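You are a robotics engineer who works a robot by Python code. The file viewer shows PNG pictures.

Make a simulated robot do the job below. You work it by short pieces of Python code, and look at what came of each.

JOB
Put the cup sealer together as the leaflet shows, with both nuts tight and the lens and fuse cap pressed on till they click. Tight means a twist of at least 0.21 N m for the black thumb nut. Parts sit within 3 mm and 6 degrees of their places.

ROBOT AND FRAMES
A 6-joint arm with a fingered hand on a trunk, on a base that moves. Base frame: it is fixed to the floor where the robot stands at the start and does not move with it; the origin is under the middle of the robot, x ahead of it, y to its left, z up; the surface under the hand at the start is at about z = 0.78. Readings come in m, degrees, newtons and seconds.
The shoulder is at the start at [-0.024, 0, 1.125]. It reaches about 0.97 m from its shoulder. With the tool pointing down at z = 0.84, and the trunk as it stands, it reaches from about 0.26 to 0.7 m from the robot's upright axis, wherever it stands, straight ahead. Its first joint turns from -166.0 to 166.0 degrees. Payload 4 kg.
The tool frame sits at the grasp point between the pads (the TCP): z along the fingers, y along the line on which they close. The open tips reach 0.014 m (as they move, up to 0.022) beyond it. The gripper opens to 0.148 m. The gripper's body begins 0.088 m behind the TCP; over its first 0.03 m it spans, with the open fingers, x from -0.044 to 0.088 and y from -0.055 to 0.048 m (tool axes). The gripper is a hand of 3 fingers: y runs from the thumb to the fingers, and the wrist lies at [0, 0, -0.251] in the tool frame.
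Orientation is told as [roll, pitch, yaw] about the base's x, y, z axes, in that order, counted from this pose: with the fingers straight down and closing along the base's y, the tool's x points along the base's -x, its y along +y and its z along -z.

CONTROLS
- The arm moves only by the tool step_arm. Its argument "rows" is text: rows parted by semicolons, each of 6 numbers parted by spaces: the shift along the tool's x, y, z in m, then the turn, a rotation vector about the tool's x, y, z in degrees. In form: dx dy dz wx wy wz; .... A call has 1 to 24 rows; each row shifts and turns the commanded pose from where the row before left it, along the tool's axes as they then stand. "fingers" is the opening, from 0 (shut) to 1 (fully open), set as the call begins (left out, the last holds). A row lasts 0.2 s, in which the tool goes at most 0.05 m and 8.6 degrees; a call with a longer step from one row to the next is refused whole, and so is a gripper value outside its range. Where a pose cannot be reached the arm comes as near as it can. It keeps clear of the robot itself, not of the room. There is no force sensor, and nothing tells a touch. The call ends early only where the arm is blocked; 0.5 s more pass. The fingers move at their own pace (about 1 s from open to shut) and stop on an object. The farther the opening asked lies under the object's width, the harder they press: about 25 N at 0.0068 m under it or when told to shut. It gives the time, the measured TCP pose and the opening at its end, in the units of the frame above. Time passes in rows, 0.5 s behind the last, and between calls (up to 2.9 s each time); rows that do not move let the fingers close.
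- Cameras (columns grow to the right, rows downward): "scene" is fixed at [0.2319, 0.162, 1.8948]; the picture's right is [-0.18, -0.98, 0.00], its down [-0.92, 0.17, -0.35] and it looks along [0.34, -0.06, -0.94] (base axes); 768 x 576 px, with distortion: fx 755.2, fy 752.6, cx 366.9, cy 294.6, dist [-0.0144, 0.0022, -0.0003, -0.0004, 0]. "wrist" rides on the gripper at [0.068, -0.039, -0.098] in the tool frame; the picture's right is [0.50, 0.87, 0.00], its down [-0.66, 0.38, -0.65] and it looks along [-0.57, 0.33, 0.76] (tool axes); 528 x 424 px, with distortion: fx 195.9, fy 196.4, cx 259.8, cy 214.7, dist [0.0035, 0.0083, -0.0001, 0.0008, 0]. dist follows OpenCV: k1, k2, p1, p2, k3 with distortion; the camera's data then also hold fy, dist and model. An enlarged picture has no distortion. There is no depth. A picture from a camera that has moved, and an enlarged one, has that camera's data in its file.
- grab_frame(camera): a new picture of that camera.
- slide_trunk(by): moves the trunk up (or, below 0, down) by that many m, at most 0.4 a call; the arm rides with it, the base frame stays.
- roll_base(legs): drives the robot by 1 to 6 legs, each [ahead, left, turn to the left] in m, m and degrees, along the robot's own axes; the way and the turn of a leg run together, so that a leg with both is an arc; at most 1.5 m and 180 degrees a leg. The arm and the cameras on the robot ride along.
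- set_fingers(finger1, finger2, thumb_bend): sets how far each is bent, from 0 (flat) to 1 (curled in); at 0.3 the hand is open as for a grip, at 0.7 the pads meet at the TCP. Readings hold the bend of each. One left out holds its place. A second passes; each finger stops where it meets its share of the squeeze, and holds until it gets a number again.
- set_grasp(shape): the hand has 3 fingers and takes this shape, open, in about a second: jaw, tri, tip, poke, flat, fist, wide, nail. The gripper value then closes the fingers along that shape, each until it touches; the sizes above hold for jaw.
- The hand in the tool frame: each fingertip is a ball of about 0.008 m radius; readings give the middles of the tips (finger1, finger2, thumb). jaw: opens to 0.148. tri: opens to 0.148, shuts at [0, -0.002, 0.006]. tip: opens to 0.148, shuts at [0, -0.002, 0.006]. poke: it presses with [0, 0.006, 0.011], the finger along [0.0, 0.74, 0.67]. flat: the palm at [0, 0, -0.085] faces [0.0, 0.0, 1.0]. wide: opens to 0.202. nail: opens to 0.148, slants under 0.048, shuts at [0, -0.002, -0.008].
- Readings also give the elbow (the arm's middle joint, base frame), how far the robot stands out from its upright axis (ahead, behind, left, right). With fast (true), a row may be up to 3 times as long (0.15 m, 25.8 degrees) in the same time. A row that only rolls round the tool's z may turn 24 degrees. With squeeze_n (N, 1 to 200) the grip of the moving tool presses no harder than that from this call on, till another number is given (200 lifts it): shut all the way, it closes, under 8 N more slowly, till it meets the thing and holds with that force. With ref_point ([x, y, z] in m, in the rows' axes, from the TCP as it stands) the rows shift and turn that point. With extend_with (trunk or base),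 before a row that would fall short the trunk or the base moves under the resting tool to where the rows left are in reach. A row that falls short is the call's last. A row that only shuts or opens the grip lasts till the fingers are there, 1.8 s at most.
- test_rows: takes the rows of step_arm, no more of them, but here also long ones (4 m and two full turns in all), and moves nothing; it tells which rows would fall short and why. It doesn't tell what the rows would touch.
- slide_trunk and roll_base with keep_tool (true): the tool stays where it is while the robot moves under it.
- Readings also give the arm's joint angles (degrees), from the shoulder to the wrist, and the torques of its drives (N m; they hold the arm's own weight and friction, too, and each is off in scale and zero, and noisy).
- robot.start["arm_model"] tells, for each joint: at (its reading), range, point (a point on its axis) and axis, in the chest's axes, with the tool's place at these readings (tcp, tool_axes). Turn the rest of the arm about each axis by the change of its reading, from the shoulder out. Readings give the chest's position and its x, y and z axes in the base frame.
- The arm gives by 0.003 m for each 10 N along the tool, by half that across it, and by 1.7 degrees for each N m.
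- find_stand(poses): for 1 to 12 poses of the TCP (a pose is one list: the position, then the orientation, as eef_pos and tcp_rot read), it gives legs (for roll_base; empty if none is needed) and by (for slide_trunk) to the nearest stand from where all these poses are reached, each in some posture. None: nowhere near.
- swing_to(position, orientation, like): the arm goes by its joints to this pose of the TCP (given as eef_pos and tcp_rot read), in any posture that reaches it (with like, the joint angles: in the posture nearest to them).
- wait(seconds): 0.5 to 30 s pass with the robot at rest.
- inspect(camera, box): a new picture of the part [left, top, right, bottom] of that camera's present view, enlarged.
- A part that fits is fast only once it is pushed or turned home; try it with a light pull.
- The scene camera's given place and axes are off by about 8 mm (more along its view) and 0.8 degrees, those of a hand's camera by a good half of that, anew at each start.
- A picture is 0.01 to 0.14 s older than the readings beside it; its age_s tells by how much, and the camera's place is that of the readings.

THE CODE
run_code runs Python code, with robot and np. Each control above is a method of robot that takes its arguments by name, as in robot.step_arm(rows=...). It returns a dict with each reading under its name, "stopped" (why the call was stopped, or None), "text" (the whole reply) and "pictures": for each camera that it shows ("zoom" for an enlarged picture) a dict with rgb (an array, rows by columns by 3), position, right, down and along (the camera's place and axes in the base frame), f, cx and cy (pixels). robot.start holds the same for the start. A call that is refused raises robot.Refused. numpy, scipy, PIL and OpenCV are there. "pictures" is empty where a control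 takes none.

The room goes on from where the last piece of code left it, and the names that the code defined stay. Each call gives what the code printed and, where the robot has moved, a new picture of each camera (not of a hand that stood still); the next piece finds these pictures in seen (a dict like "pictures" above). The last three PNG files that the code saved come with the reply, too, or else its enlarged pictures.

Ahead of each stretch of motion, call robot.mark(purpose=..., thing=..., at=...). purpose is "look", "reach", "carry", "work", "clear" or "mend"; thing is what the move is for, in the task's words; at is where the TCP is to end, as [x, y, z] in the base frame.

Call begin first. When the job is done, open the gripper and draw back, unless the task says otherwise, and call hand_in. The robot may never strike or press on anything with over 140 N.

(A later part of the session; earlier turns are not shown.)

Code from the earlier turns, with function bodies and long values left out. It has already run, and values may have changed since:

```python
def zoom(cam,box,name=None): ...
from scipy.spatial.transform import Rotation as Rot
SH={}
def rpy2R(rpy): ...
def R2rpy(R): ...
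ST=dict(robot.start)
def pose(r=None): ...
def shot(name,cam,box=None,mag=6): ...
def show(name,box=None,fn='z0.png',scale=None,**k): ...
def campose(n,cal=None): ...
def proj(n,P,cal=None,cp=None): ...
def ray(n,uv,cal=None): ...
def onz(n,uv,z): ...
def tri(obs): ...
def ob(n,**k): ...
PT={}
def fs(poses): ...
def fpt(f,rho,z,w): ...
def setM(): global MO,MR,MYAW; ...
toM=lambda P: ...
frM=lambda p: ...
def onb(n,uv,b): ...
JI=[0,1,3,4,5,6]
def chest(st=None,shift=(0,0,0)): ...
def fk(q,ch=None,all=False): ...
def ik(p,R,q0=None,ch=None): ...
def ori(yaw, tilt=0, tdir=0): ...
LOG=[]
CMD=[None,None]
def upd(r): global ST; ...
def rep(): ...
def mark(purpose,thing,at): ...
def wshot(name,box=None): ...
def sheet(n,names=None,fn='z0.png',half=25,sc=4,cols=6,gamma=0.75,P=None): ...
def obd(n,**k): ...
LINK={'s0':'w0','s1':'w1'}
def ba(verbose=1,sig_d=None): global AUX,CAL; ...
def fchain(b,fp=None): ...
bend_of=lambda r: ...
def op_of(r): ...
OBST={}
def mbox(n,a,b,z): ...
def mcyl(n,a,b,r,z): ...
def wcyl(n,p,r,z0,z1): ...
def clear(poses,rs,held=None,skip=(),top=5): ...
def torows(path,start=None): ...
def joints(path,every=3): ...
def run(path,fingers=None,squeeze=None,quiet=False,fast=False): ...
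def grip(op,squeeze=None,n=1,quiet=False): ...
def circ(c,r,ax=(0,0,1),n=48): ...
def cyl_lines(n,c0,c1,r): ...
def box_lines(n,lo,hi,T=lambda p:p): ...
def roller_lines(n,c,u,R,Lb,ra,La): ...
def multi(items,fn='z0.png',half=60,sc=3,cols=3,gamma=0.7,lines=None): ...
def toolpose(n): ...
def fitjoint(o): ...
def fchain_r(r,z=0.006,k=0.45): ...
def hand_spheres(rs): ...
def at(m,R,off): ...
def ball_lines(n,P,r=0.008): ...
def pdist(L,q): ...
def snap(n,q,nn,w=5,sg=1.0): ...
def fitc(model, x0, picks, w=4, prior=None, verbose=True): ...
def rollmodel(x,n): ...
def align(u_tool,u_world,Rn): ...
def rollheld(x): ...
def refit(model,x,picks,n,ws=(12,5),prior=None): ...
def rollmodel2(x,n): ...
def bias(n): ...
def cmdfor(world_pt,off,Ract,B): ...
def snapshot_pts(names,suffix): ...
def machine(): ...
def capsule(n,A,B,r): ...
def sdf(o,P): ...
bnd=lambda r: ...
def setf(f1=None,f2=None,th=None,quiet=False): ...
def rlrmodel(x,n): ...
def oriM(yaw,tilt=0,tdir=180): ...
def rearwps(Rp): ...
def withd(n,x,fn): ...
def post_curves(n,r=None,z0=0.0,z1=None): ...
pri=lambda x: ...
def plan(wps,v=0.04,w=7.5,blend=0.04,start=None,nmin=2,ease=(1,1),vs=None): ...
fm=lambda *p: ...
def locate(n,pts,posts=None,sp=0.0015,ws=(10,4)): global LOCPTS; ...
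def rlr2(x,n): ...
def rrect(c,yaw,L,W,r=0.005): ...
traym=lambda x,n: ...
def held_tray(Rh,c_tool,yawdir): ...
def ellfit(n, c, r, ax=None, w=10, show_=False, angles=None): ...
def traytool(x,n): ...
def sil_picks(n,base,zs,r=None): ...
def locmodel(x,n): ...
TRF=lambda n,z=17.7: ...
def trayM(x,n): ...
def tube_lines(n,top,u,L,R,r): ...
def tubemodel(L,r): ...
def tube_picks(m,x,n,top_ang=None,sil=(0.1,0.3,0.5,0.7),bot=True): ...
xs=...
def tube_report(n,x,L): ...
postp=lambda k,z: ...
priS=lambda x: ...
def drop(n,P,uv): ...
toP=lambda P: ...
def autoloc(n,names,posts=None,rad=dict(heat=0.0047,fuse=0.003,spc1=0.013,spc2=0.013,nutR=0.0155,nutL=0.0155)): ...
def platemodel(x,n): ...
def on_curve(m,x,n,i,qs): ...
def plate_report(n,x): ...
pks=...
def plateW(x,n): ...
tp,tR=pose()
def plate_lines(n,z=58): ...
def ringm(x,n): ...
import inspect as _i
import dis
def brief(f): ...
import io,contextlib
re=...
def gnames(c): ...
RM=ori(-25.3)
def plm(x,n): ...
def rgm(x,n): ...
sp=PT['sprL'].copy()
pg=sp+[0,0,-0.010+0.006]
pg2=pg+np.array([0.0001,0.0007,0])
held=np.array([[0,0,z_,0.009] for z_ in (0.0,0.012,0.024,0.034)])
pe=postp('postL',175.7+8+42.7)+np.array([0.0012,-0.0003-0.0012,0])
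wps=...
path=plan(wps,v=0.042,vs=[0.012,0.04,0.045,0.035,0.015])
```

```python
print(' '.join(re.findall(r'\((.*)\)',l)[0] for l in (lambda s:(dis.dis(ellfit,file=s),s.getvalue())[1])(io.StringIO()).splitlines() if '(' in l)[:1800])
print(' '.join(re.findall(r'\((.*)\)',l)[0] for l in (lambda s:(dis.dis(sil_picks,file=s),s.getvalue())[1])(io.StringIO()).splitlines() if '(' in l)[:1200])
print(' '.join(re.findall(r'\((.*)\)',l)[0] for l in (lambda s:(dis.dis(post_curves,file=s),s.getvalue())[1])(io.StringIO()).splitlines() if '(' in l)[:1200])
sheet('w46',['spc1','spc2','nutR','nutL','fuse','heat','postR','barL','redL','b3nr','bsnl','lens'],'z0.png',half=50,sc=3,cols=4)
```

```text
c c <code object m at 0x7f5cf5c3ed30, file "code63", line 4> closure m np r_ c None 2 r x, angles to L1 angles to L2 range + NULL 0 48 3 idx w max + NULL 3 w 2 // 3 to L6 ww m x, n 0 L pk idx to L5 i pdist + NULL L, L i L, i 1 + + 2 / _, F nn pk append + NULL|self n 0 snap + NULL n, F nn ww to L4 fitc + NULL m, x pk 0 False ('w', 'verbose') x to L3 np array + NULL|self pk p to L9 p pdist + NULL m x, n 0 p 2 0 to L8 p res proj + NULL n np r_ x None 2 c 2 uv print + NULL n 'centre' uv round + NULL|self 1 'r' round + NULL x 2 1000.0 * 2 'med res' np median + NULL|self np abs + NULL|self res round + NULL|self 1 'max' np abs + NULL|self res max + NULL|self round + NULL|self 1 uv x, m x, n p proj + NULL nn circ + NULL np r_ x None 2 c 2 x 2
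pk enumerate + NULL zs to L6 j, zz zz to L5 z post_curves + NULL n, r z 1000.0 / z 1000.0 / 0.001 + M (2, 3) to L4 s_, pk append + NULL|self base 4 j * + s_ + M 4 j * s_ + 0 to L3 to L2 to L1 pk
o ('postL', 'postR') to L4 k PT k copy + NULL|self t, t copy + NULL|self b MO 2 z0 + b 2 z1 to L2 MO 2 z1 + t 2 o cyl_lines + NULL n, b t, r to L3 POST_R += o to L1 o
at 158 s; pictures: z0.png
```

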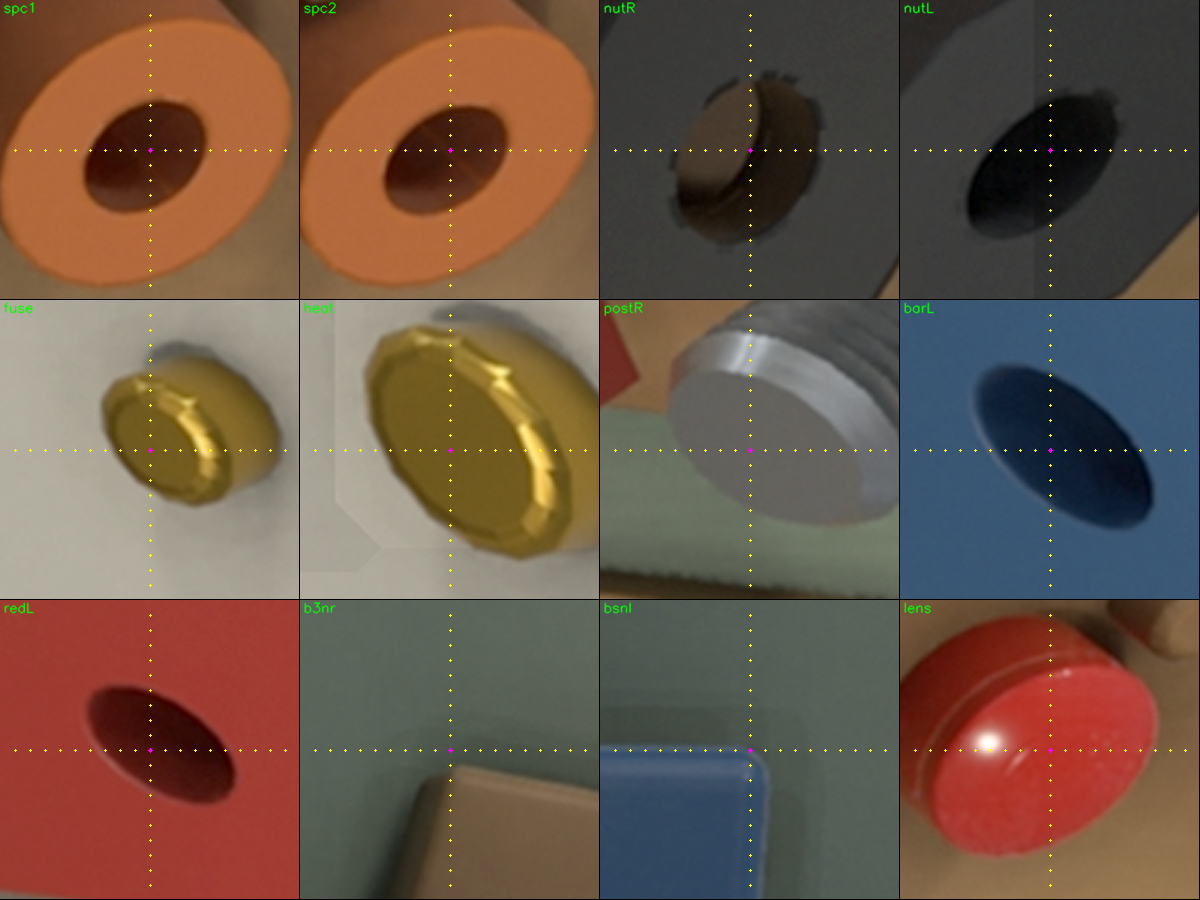

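```python
def loc2(n,offs,posts=None,sc=3,**k):
    pts=[(PT[a],tuple(np.round(proj(n,PT[a])).ravel()+np.array(d)/sc)) for a,d in offs.items()]
    return locate(n,pts,posts=posts,**k)
loc2('w46',dict(spc1=(-5,7),spc2=(-4,10),nutR=(-4,8),nutL=(-8,15),fuse=(11,-6),heat=(10,-5),postR=(14,-4),barL=(13,-4),redL=(11,-5),lens=(-5,10)),posts=[[75,90,105,120,135,160,168],[75,90,105,120,135,150]],ws=(5,3))
def sprm(x,n):
    tp,tR=toolpose(n)
    top=np.array([x[0],x[1],x[2]]); bot=np.array([x[3],x[4],x[2]+x[6]]); u=(bot-top)/np.linalg.norm(bot-top)
    out=[]
    for c in (top,bot):
        cw=tp+tR@c; C,Rc=campose(n); P=circ(cw,x[5],tR@u,n=96)
        uv=proj(n,P); rad=x[7]*SH[n]['f']/((P-C)@Rc[:,2])
        t=np.gradient(uv,axis=0); t/=np.linalg.norm(t,axis=1)[:,None]; nn=np.c_[t[:,1],-t[:,0]]
        if np.sum((uv-uv.mean(0))*nn)<0: nn=-nn
        out+= [uv+nn*rad[:,None],uv-nn*rad[:,None]]
    return out
xs0=np.array([0.0005,0.0018,-0.003,0.0005,0.001,0.0077,0.0445,0.0012])
pks=[(0,(1497,1282)),(0,(1670,1282)),(0,(1585,1347)),(0,(1530,1331)),(0,(1640,1331)),(0,(1585,1216)),(0,(1530,1234)),(0,(1640,1232)),(1,(1585,1323)),(1,(1585,1241)),(1,(1646,1282)),(2,(1572,1007)),(2,(1525,1024)),(2,(1620,1024)),(2,(1503,1065)),(2,(1640,1065)),(3,(1572,1026))]
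prs=lambda x:np.r_[(x[2]+x[6]+x[7]-0.0427)/0.0005,(x[6]-0.0445)/0.0007]
xs=fitc(sprm,xs0,[('w46',i,q) for i,q in pks],w=4,prior=prs)
tp,tR=toolpose('w46')
print('bottom',toM(tp+tR@np.r_[xs[3:5],xs[2]+xs[6]+0.0012])*1e3,'top',toM(tp+tR@xs[:3])*1e3, toM(PT['postL'])*1e3)
show('w46',(1400,700,1750,1400),'z0.png',scale=1.7,gamma=0.7,lines=sprm(xs,'w46')+post_curves('w46'))
show('w46',(480,700,1020,1100),'z1.png',scale=1.7,gamma=0.7,lines=post_curves('w46'))
```

```text
fit [-0.7  -0.07  0.61 -1.09 -0.96  2.19  4.94] sd [0.13 0.06 0.11 0.35 0.77 0.34 0.03] 
  res [ 0.2  0.1  0.2 -0.4  0.9  1.3 -0.1 -0.5 -0.3  1.3  1.9  2.5  0.4  1.  -0.2 -0.1 -0.6 -1.  -0.1 -0.7 -0.3 -0.5 -0.3  0.5 -0.3  0.3 -0.   0.3  0.2  0.3 -0.5
  0.   0.2  0.  -0.8 -0.5 -1.  -0.5 -0.  -0.2 -0.  -0.5 -0.  -0.5  0.2 -0.2 -0.5 -0.   0.4 -0.4 -0.4  0.8 -0.2]
bias vs cmd [-0.86 -1.63  0.13] [-0.11 -0.15  0.13]
fit [-1.22  3.02 -2.56 -0.8   1.71  7.63 43.92  1.41] sd [0.51 0.31 0.68 0.3  0.19 0.1  0.57 0.05] 
  res [-6.6  0.5  0.9  0.3 -0.8 -0.9  5.6 -0.7  0.1  1.1 -0.   6.  -0.2  0.2 -0.  -0.3 -2.   0.1 -0.8]
bottom [  1.7312  67.8125 183.9741] top [  2.6438  68.8325 229.0914] [ -0.      69.9626 175.6679]
at 158 s; pictures: z0.png, z1.png
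```

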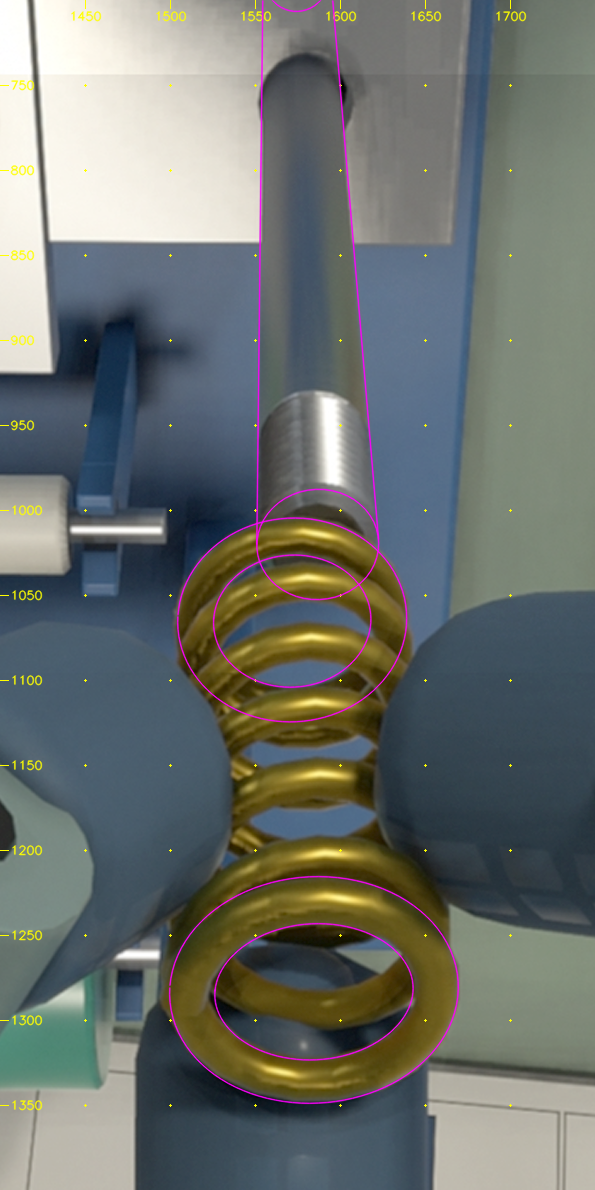

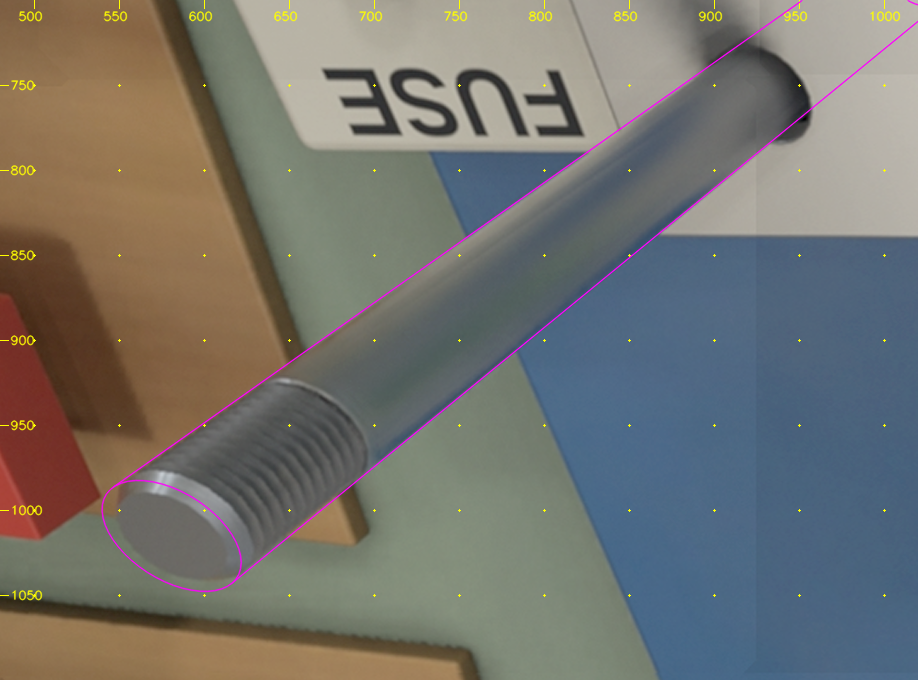

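```python
p1=CMD[0]+MR@np.array([-0.0017,0.0017,-0.007])
run(plan([(p1,RM)],v=0.004))
wshot('w47',box=(0,30,480,300))
loc2('w47',dict(),posts=[[75,90,105,120,135,160,168],[75,90,105,120,135,150]],ws=(10,4)) if False else None
sheet('w47',['spc1','spc2','nutR','nutL','fuse','heat','postR','barL'],'z0.png',half=50,sc=3,cols=4)
show('w47',(1400,700,1750,1400),'z1.png',scale=1.7,gamma=0.7,lines=sprm(xs,'w47')+post_curves('w47'))
```

```text
t=159.0 p=[0.4746 0.1694 1.0211] rot=[0.0, -0.2, -25.3] gap=0.0131 bend=[0.66, 0.67, 0.67] stop=None
   err mm=[-1.4  0.5  1.6] deg=[-0.09 -0.18  0.  ]
   q=[-23.2, 12.7, 0.0, 110.5, -4.1, 49.7, -39.1] tq=[-0.42, -14.97, -0.25, -6.48, -0.11, -0.06, -0.23]
   tips=[[0.0149, 0.0076, 0.0045], [-0.0129, 0.0068, 0.0061], [-0.0005, -0.0126, 0.0064]] chest=[0.0275, -0.0012, 1.1299]
w47 mount as told [ 0.0684 -0.0404 -0.0957] [ 0.06  0.05 -0.1 ]
at 159 s; pictures: scene, wrist, z0.png, z1.png
```

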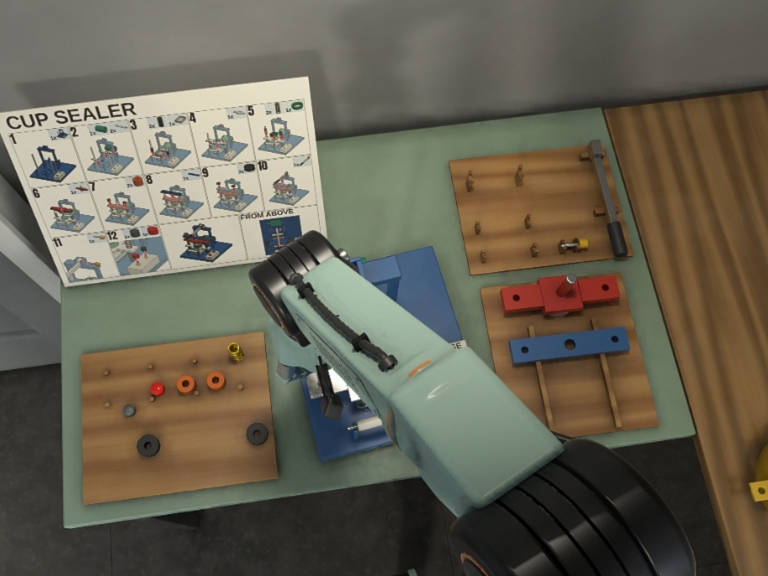

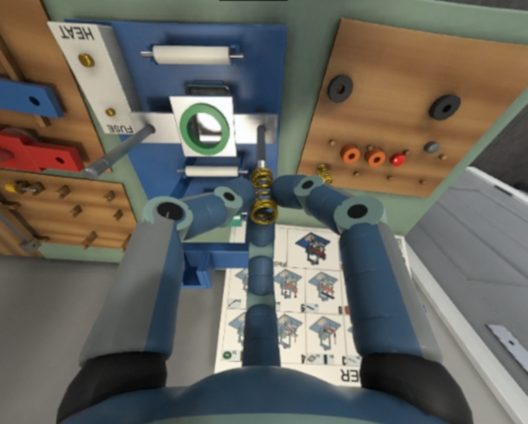

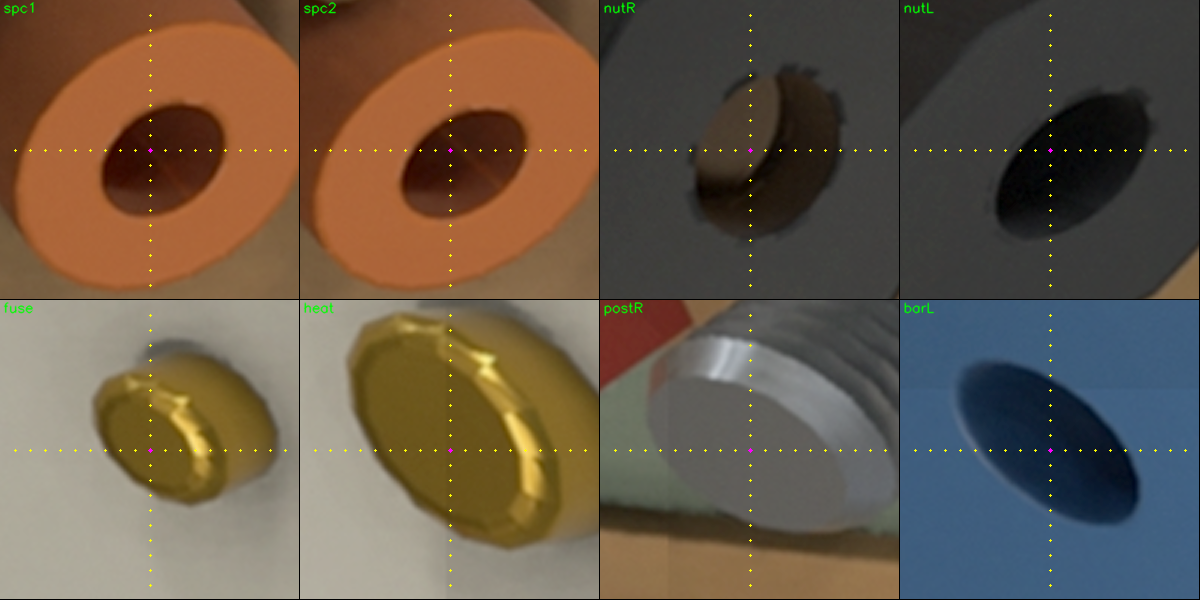

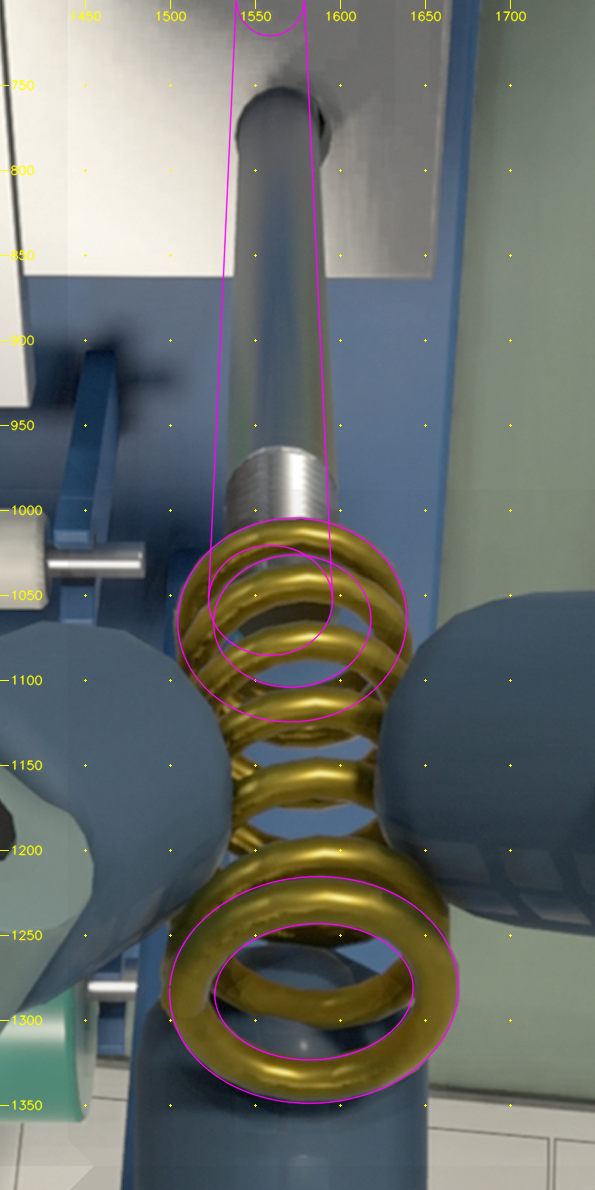

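```python
loc2('w47',dict(spc1=(13,10),spc2=(13,13),nutR=(16,3),nutL=(22,15),fuse=(4,-7),heat=(-4,-15),postR=(-2,2),barL=(-2,-7)),posts=[[75,90,105,120,135,160],[75,90,105,120,135,150]],ws=(5,3))
def sprrep(n,xs):
    tp,tR=toolpose(n)
    print('bottom',(toM(tp+tR@np.r_[xs[3:5],xs[2]+xs[6]+0.0012])*1e3).round(2),'top',(toM(tp+tR@xs[:3])*1e3).round(2))
sprrep('w47',xs)
```

```text
fit [ 0.11 -0.93 -1.19 -0.51 -0.03  2.42  4.93] sd [0.14 0.07 0.12 0.42 0.84 0.4  0.03] 
  res [ 0.1  0.   0.2 -0.4  0.6  0.9 -0.2 -0.7 -0.3  1.   2.1  1.7  0.4  0.7 -0.7 -0.9 -0.3  0.  -0.3  0.  -0.   0.3 -0.   0.3  0.2  0.5 -1.3  0.3 -0.8 -0.7 -0.5
 -0.5 -0.  -0.2  0.2 -0.5 -0.  -0.2  0.2  0.   0.1 -0.6 -0.8 -0.2 -0.   0.9 -0.4]
bias vs cmd [-1.32 -0.44  0.44] [-0.11 -0.18  0.14]
bottom [ -0.3   70.72 177.28] top [  0.58  71.75 222.4 ]
at 159 s; pictures: none, as the robot has not moved
```

```python
c0=CMD[0].copy()
p1=c0+MR@np.array([0.0001,-0.0008,-0.004]); p2=c0+MR@np.array([0.0,-0.0012,-0.028])
run(plan([(p1,RM,0.002),(p2,RM)],v=0.007,vs=[0.004,0.008]))
wshot('w48',box=(130,60,400,330))
show('w48',(1400,700,1750,1400),'z1.png',scale=1.5,gamma=0.7,lines=sprm(xs,'w48'))
```

```text
t=160.7 p=[0.4751 0.1671 0.9928] rot=[0.0, -0.2, -25.3] gap=0.0132 bend=[0.66, 0.67, 0.67] stop=None
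   err mm=[-1.  -0.6  1.3] deg=[-0.09 -0.18  0.  ]
   q=[-22.8, 15.1, 0.0, 112.3, -4.4, 45.4, -39.1] tq=[-1.08, -14.63, -0.38, -3.97, 0.29, 0.44, -0.21]
   tips=[[0.0149, 0.0076, 0.0045], [-0.0121, 0.0053, 0.0047], [-0.0005, -0.0126, 0.0064]] chest=[0.0278, -0.0013, 1.1299]
w48 mount as told [ 0.0686 -0.0389 -0.0985] [ 0.06 -0.12 -0.06]
at 161 s; pictures: scene, wrist, z1.png
```

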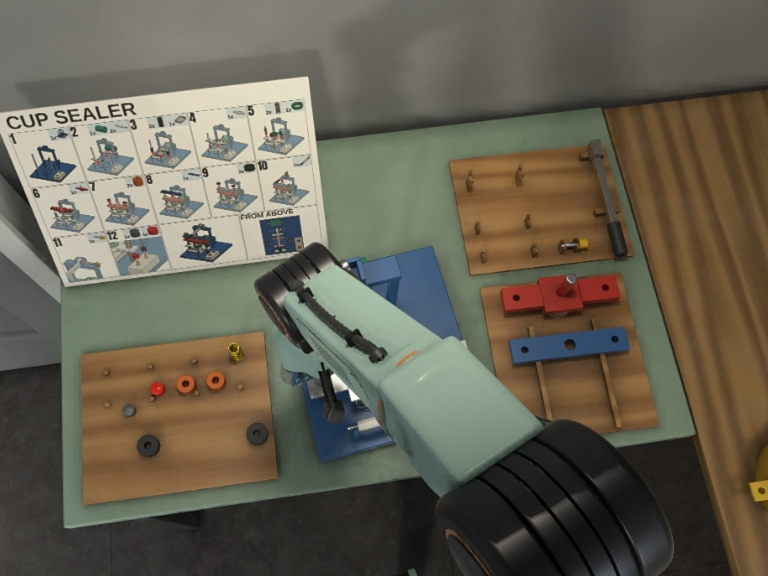

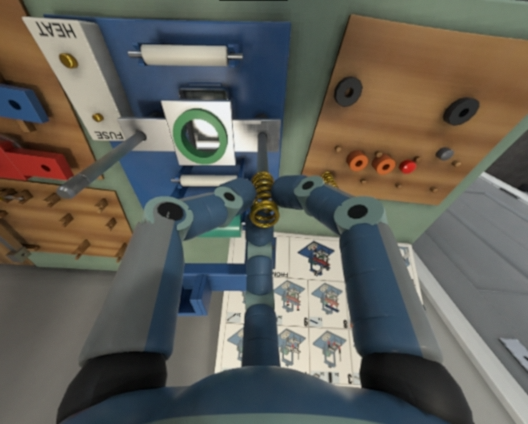

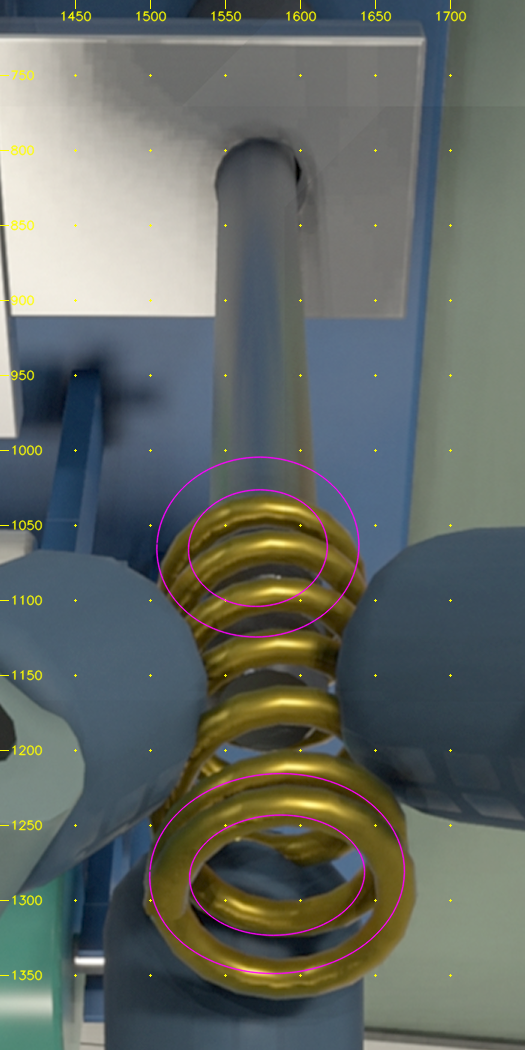

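```python
wshot('w48',box=(0,30,528,330))
sheet('w48',['spc1','spc2','nutR','nutL','fuse','heat','postR','barL'],'z0.png',half=50,sc=3,cols=4)
show('w48',(1470,950,1700,1400),'z1.png',scale=2.6,gamma=0.6)
```

```text
w48 mount as told [ 0.0686 -0.0389 -0.0985] [ 0.06 -0.12 -0.06]
at 161 s; pictures: z0.png, z1.png
```

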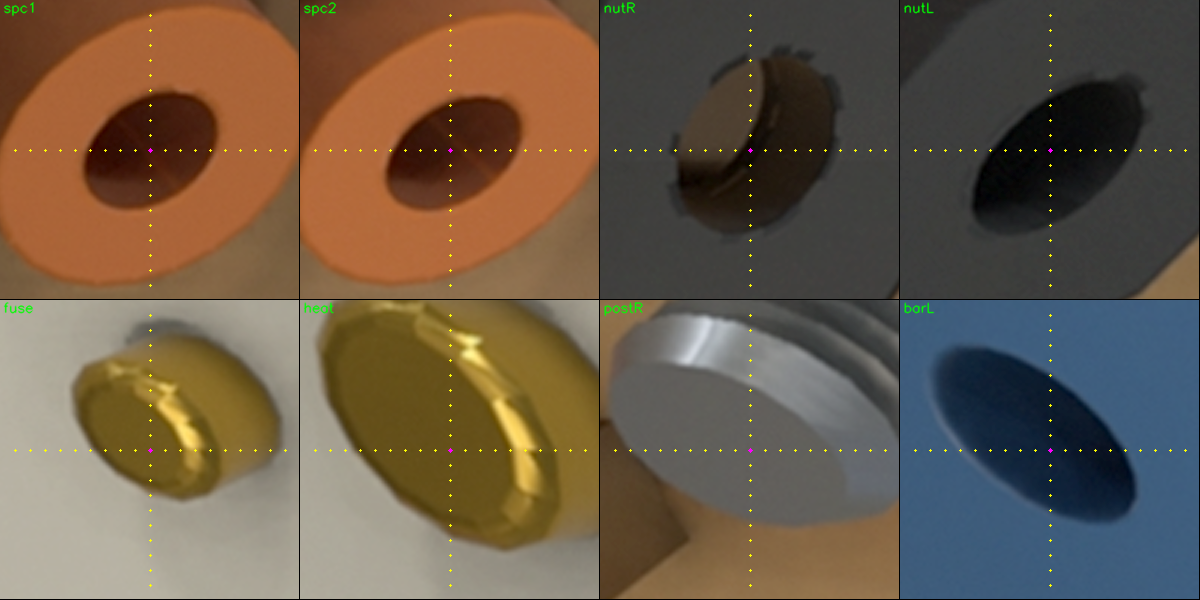

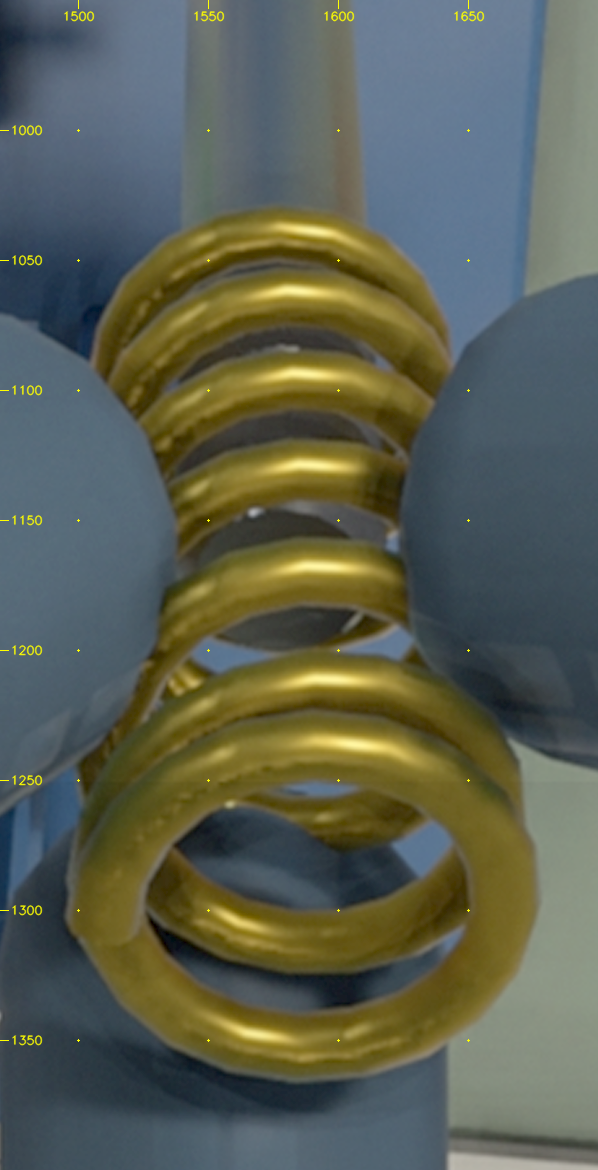

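```python
loc2('w48',dict(spc1=(0,1),spc2=(4,3),nutR=(5,-8),nutL=(7,7),fuse=(-11,-15),heat=(-19,-24),postR=(-22,-7),barL=(-18,-16)),posts=[[75,90,105,120,135],[75,90,105,120,135,150]],ws=(5,3))
pks=[(0,(1677,1295)),(0,(1587,1366)),(0,(1530,1349)),(0,(1645,1347)),(0,(1592,1223)),(0,(1540,1237)),(0,(1645,1240)),(0,(1505,1272)),(1,(1587,1338)),(1,(1592,1250)),(1,(1651,1295)),(2,(1576,1029)),(2,(1530,1045)),(2,(1622,1046)),(2,(1507,1082)),(2,(1643,1082)),(3,(1578,1050))]
pr2=lambda x:np.r_[(x[5]-xs[5])/0.00002,(x[7]-xs[7])/0.00003,(x[6]-xs[6])/0.005]
xs2=fitc(sprm,xs,[('w48',i,q) for i,q in pks],w=3,prior=pr2)
sprrep('w48',xs2); print(toM(toolpose('w48')[0])*1e3)
show('w48',(1470,950,1700,1400),'z1.png',scale=2.6,gamma=0.6,lines=sprm(xs2,'w48')+post_curves('w48')[:4]+[proj('w48',circ(postp('postL',156),0.005))])
```

```text
fit [ 0.21  0.11 -0.58 -0.38 -1.83  2.34  4.94] sd [0.11 0.07 0.09 0.38 0.76 0.36 0.03] 
  res [ 0.2 -0.  -0.2 -0.3  0.7  1.2 -0.2 -0.9 -0.2  0.8  1.6  1.4  0.3  1.1 -0.2 -0.5 -0.3 -0.1 -0.3  0.1  0.4  0.3 -0.1  0.3 -0.3  0.3 -1.  -0.8 -0.2 -0.3  0.1
 -0.6 -0.2 -0.3  0.1 -0.3 -0.2  0.2  0.1  0.1 -0.4 -0.1 -0.7  0.9 -0.2]
bias vs cmd [-0.82 -0.5   0.75] [-0.11 -0.29  0.13]
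fit [ 1.19  1.85 -7.6  -0.76  2.01  7.63 42.04  1.36] sd [0.5  0.34 0.7  0.82 0.55 0.02 1.18 0.04] 
  res [-0.6 -0.3  1.3  0.5  0.  -0.4  4.5 -0.4 -0.5 -0.1 -0.6  0.4  1.4  0.1 -0.7  0.  -2.8  0.1 -1.8 -0.4]
bottom [  0.35  69.72 156.51] top [ -1.63  70.65 199.74]
[ -1.4816  68.4353 192.1479]
at 161 s; pictures: z1.png
```

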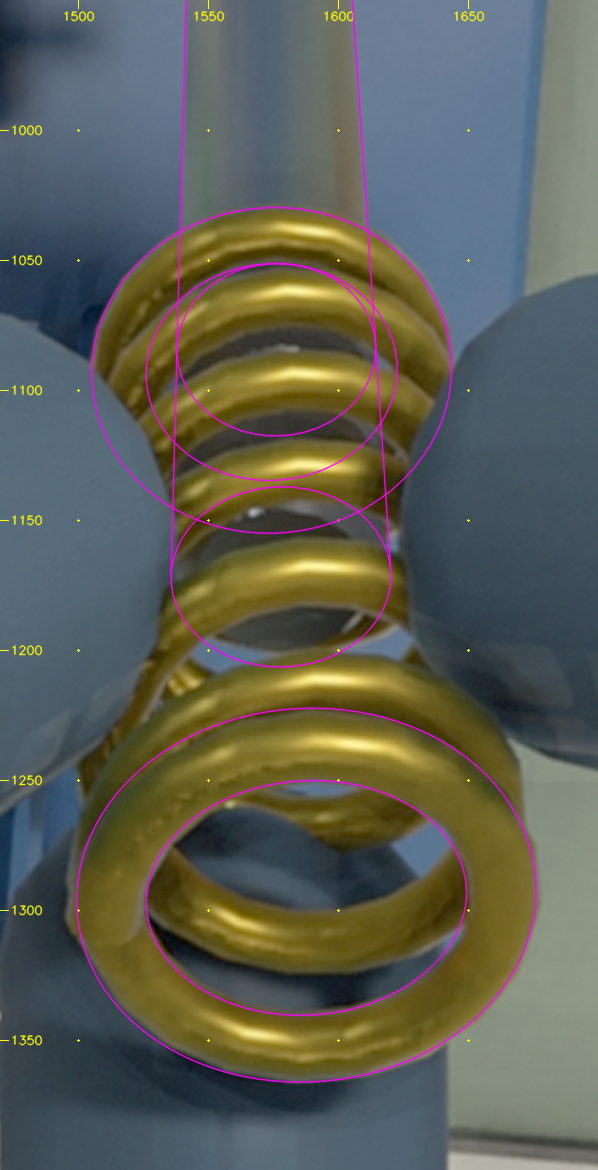

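```python
def wrench(tq,tq0,pt=None):
    q=np.array(ST['joint angles']); 
    # numeric jacobian of a point riding with the tool
    J=[]
    idx=[0,1,3,4,5,6]
    return None
mark('mend','spring',postp('postL',190))
run(plan([(CMD[0]+MR@np.array([0,0.0003,0.005]),RM)],v=0.003))
wshot('w49',box=(0,30,528,330))
sheet('w49',['spc1','spc2','nutR','nutL','fuse','heat','postR','barL'],'z0.png',half=50,sc=3,cols=4)
show('w49',(1470,950,1700,1400),'z1.png',scale=2.6,gamma=0.6)
```

```text
t=161.8 p=[0.4751 0.1686 0.9971] rot=[0.0, -0.3, -25.3] gap=0.0129 bend=[0.66, 0.67, 0.67] stop=None
   err mm=[-1.   0.6  0.6] deg=[-0.13 -0.27  0.  ]
   q=[-22.9, 14.8, 0.0, 112.1, -4.4, 46.0, -39.0] tq=[-0.85, -15.8, -0.59, -5.25, 0.22, 0.42, -0.24]
   tips=[[0.0145, 0.0064, 0.0057], [-0.0106, 0.0072, 0.0055], [-0.0005, -0.0126, 0.0064]] chest=[0.0276, -0.0013, 1.1299]
w49 mount as told [ 0.0691 -0.0411 -0.097 ] [-0.01 -0.02 -0.05]
at 162 s; pictures: scene, wrist, z0.png, z1.png
```

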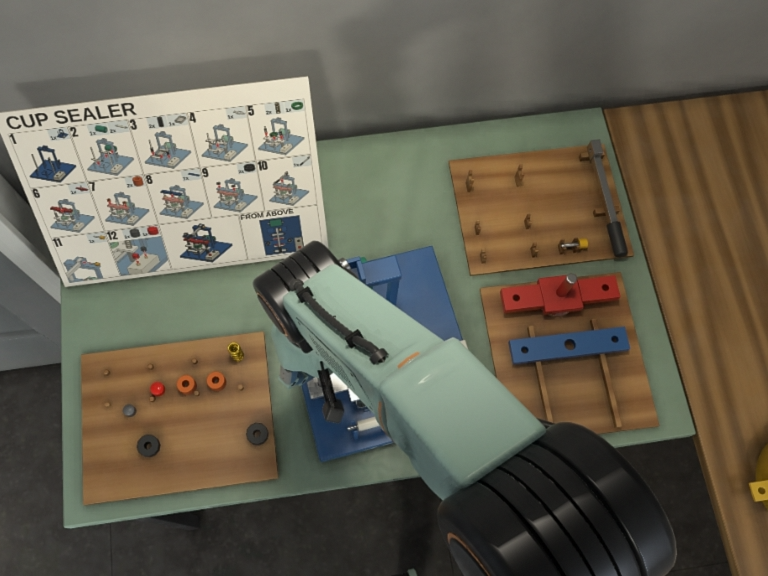

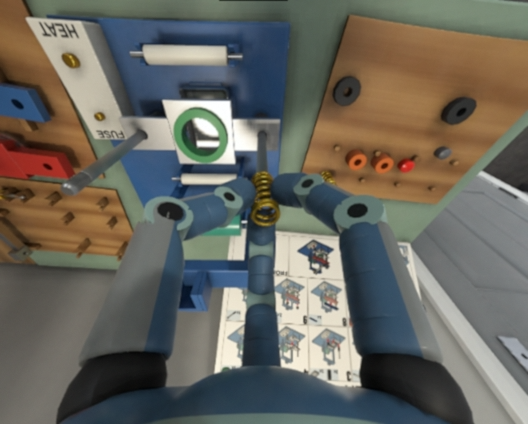

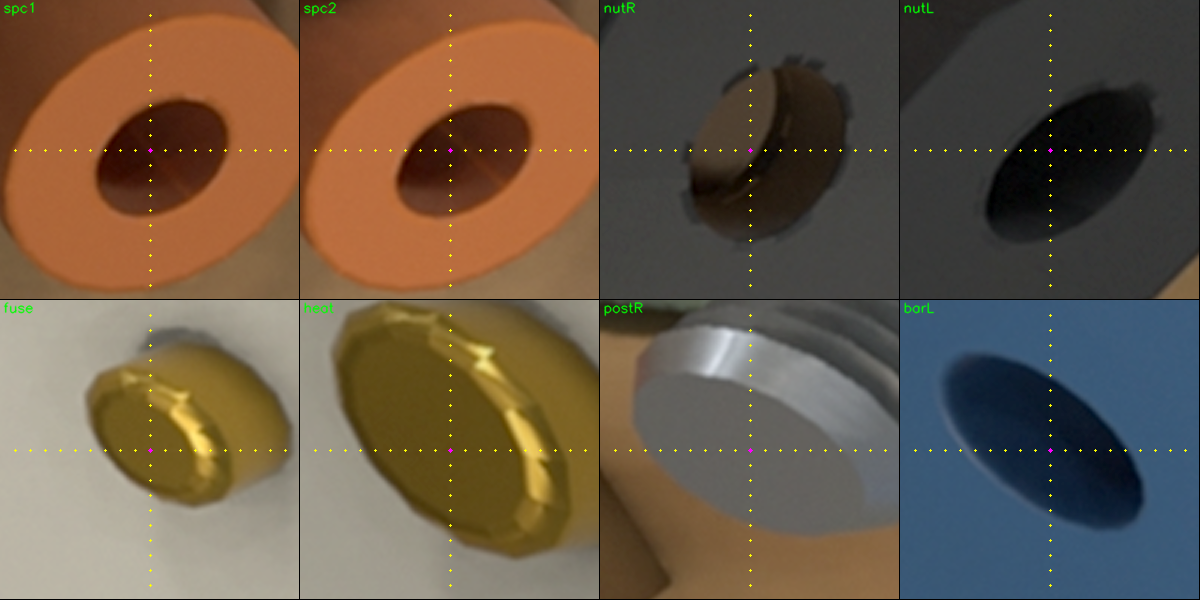

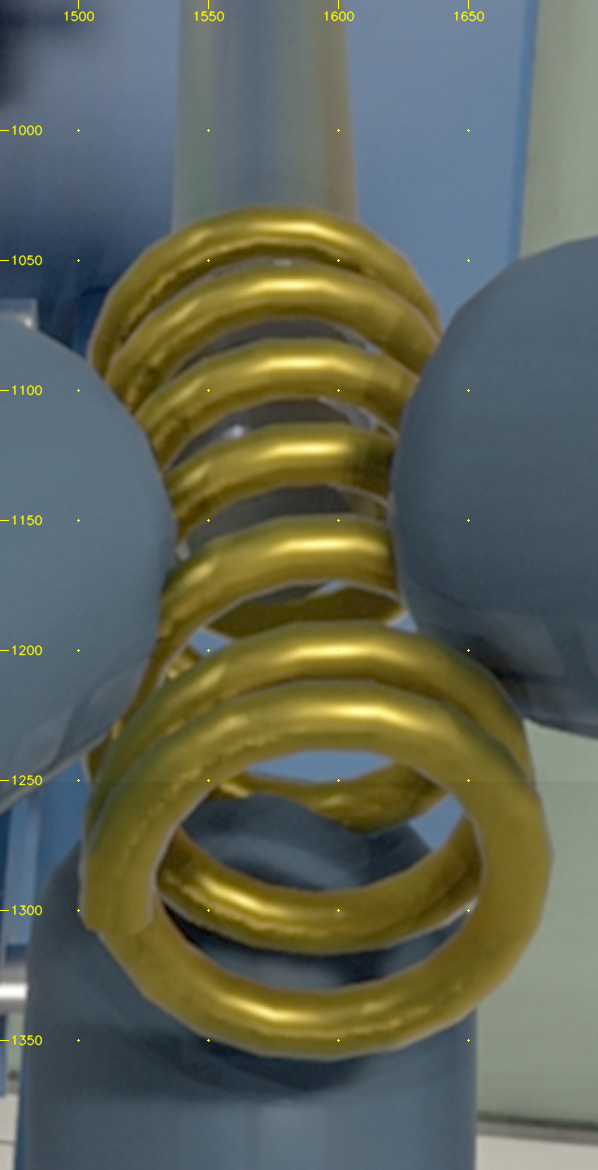

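```python
loc2('w49',dict(spc1=(12,8),spc2=(14,10),nutR=(17,2),nutL=(20,14),fuse=(2,-8),heat=(-7,-15),postR=(-2,3),barL=(-9,-9)),posts=[[75,90,105,120,135],[75,90,105,120,135,150]],ws=(5,3))
pks=[(0,(1682,1280)),(0,(1592,1358)),(0,(1535,1340)),(0,(1650,1338)),(0,(1595,1211)),(0,(1543,1226)),(0,(1650,1229)),(0,(1508,1262)),(1,(1592,1331)),(1,(1597,1238)),(1,(1656,1285)),(2,(1574,1029)),(2,(1528,1044)),(2,(1620,1047)),(2,(1505,1082)),(2,(1640,1078)),(3,(1576,1050))]
pr2=lambda x:np.r_[(x[5]-xs[5])/0.00002,(x[7]-xs[7])/0.00003,(x[6]-xs[6])/0.001]
xs3=fitc(sprm,xs2,[('w49',i,q) for i,q in pks],w=3,prior=pr2)
sprrep('w49',xs3); print(toM(toolpose('w49')[0])*1e3)
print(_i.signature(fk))
def jac(pt):
    q=np.array(ST['joint angles'])[JI] if len(np.shape(JI)) else None
    return q
print(JI, jac(0))
r_=fk(np.array(ST['joint angles'])[JI]); print(r_)
for l in LOG[-8:]: print({k:l[k] for k in ('time_s','joint torques')} if isinstance(l,dict) else l)
```

```text
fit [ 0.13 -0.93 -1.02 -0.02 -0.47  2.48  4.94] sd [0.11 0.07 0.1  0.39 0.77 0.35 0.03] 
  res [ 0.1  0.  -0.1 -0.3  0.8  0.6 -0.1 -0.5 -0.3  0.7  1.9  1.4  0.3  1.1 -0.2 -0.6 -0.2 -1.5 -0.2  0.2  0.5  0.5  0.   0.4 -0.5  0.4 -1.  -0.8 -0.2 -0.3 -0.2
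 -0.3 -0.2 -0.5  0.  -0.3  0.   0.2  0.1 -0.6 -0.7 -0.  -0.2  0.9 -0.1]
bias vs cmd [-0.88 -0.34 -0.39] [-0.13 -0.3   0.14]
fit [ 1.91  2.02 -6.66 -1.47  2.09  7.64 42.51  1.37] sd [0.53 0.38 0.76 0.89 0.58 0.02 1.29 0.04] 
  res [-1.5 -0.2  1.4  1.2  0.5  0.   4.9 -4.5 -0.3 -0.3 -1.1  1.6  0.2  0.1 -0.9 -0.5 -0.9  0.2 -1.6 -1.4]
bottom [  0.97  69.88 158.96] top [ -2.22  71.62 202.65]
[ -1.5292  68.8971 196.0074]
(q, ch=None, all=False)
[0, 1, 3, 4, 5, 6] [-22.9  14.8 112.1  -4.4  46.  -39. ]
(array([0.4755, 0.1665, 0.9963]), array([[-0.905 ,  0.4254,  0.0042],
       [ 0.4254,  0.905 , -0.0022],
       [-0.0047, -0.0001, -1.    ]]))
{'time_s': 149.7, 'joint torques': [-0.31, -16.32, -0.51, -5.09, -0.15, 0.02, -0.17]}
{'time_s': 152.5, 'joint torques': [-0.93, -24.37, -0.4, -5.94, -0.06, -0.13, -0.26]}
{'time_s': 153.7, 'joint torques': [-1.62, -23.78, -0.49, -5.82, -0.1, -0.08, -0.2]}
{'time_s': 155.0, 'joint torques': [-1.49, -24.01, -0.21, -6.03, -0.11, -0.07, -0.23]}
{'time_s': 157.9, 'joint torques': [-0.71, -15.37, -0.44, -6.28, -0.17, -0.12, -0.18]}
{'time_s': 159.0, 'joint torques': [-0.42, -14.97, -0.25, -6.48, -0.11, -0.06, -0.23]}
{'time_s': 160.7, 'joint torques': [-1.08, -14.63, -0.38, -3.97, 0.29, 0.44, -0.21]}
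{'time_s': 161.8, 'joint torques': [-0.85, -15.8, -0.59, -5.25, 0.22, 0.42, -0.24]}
at 162 s; pictures: none, as the robot has not moved
```

```python
def jacw(off=(0,0,0),q=None):
    q=np.array(ST['joint angles'])[JI] if q is None else q
    p,R=fk(q); P=p+R@np.array(off); Jv=[];Jw=[]
    for i in range(6):
        d=np.zeros(6); d[i]=0.01
        p2,R2=fk(q+d); Jv.append((p2+R2@np.array(off)-P)/np.radians(0.01)); Jw.append(Rot.from_matrix(R2@R.T).as_rotvec()/np.radians(0.01))
    return np.array(Jv).T,np.array(Jw).T
Jv,Jw=jacw((0,0,0.03))
print((MR.T@Jv).round(3)); print((MR.T@Jw).round(2))
dt=np.array([0.37,0.52]); A_=(MR.T@Jv)[:2,3:5].T
print('force exerted by hand (a,b):',np.linalg.solve(A_,dt))
```

```text
[[ 0.13  -0.158 -0.473 -0.073 -0.262  0.   ]
 [-0.448 -0.027 -0.139  0.188 -0.101  0.   ]
 [-0.022 -0.45  -0.276 -0.001 -0.001 -0.   ]]
[[-0.13 -0.31 -0.31  0.67 -0.36  0.  ]
 [ 0.01  0.95  0.95  0.26  0.93 -0.  ]
 [-0.99  0.05  0.05 -0.69 -0.   -1.  ]]
force exerted by hand (a,b): [-2.3884  1.0421]
at 162 s; pictures: none, as the robot has not moved
```

```python
run(plan([(CMD[0]+MR@np.array([0.0017,-0.0010,0.0]),RM)],v=0.003))
def sprshot(n):
    wshot(n,box=(0,30,528,330))
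    sheet(n,['spc1','spc2','nutR','nutL','fuse','heat','postR','barL'],'z0.png',half=50,sc=3,cols=4)
    show(n,(1470,950,1700,1400),'z1.png',scale=2.6,gamma=0.6)
sprshot('w50')
```

```text
t=162.7 p=[0.4773 0.1662 0.9961] rot=[0.0, -0.2, -25.3] gap=0.0131 bend=[0.65, 0.67, 0.67] stop=None
   err mm=[-0.6 -1.  -0.4] deg=[-0.09 -0.18  0.  ]
   q=[-22.7, 14.9, 0.0, 111.9, -4.2, 46.2, -39.3] tq=[-0.06, -15.09, -0.45, -5.66, -0.12, 0.05, -0.25]
   tips=[[0.0145, 0.0064, 0.0057], [-0.0106, 0.0072, 0.0055], [-0.0005, -0.0126, 0.0064]] chest=[0.0274, -0.0012, 1.1299]
w50 mount as told [ 0.0706 -0.0397 -0.0978] [-0.09 -0.02 -0.09]
at 163 s; pictures: scene, wrist, z0.png, z1.png
```

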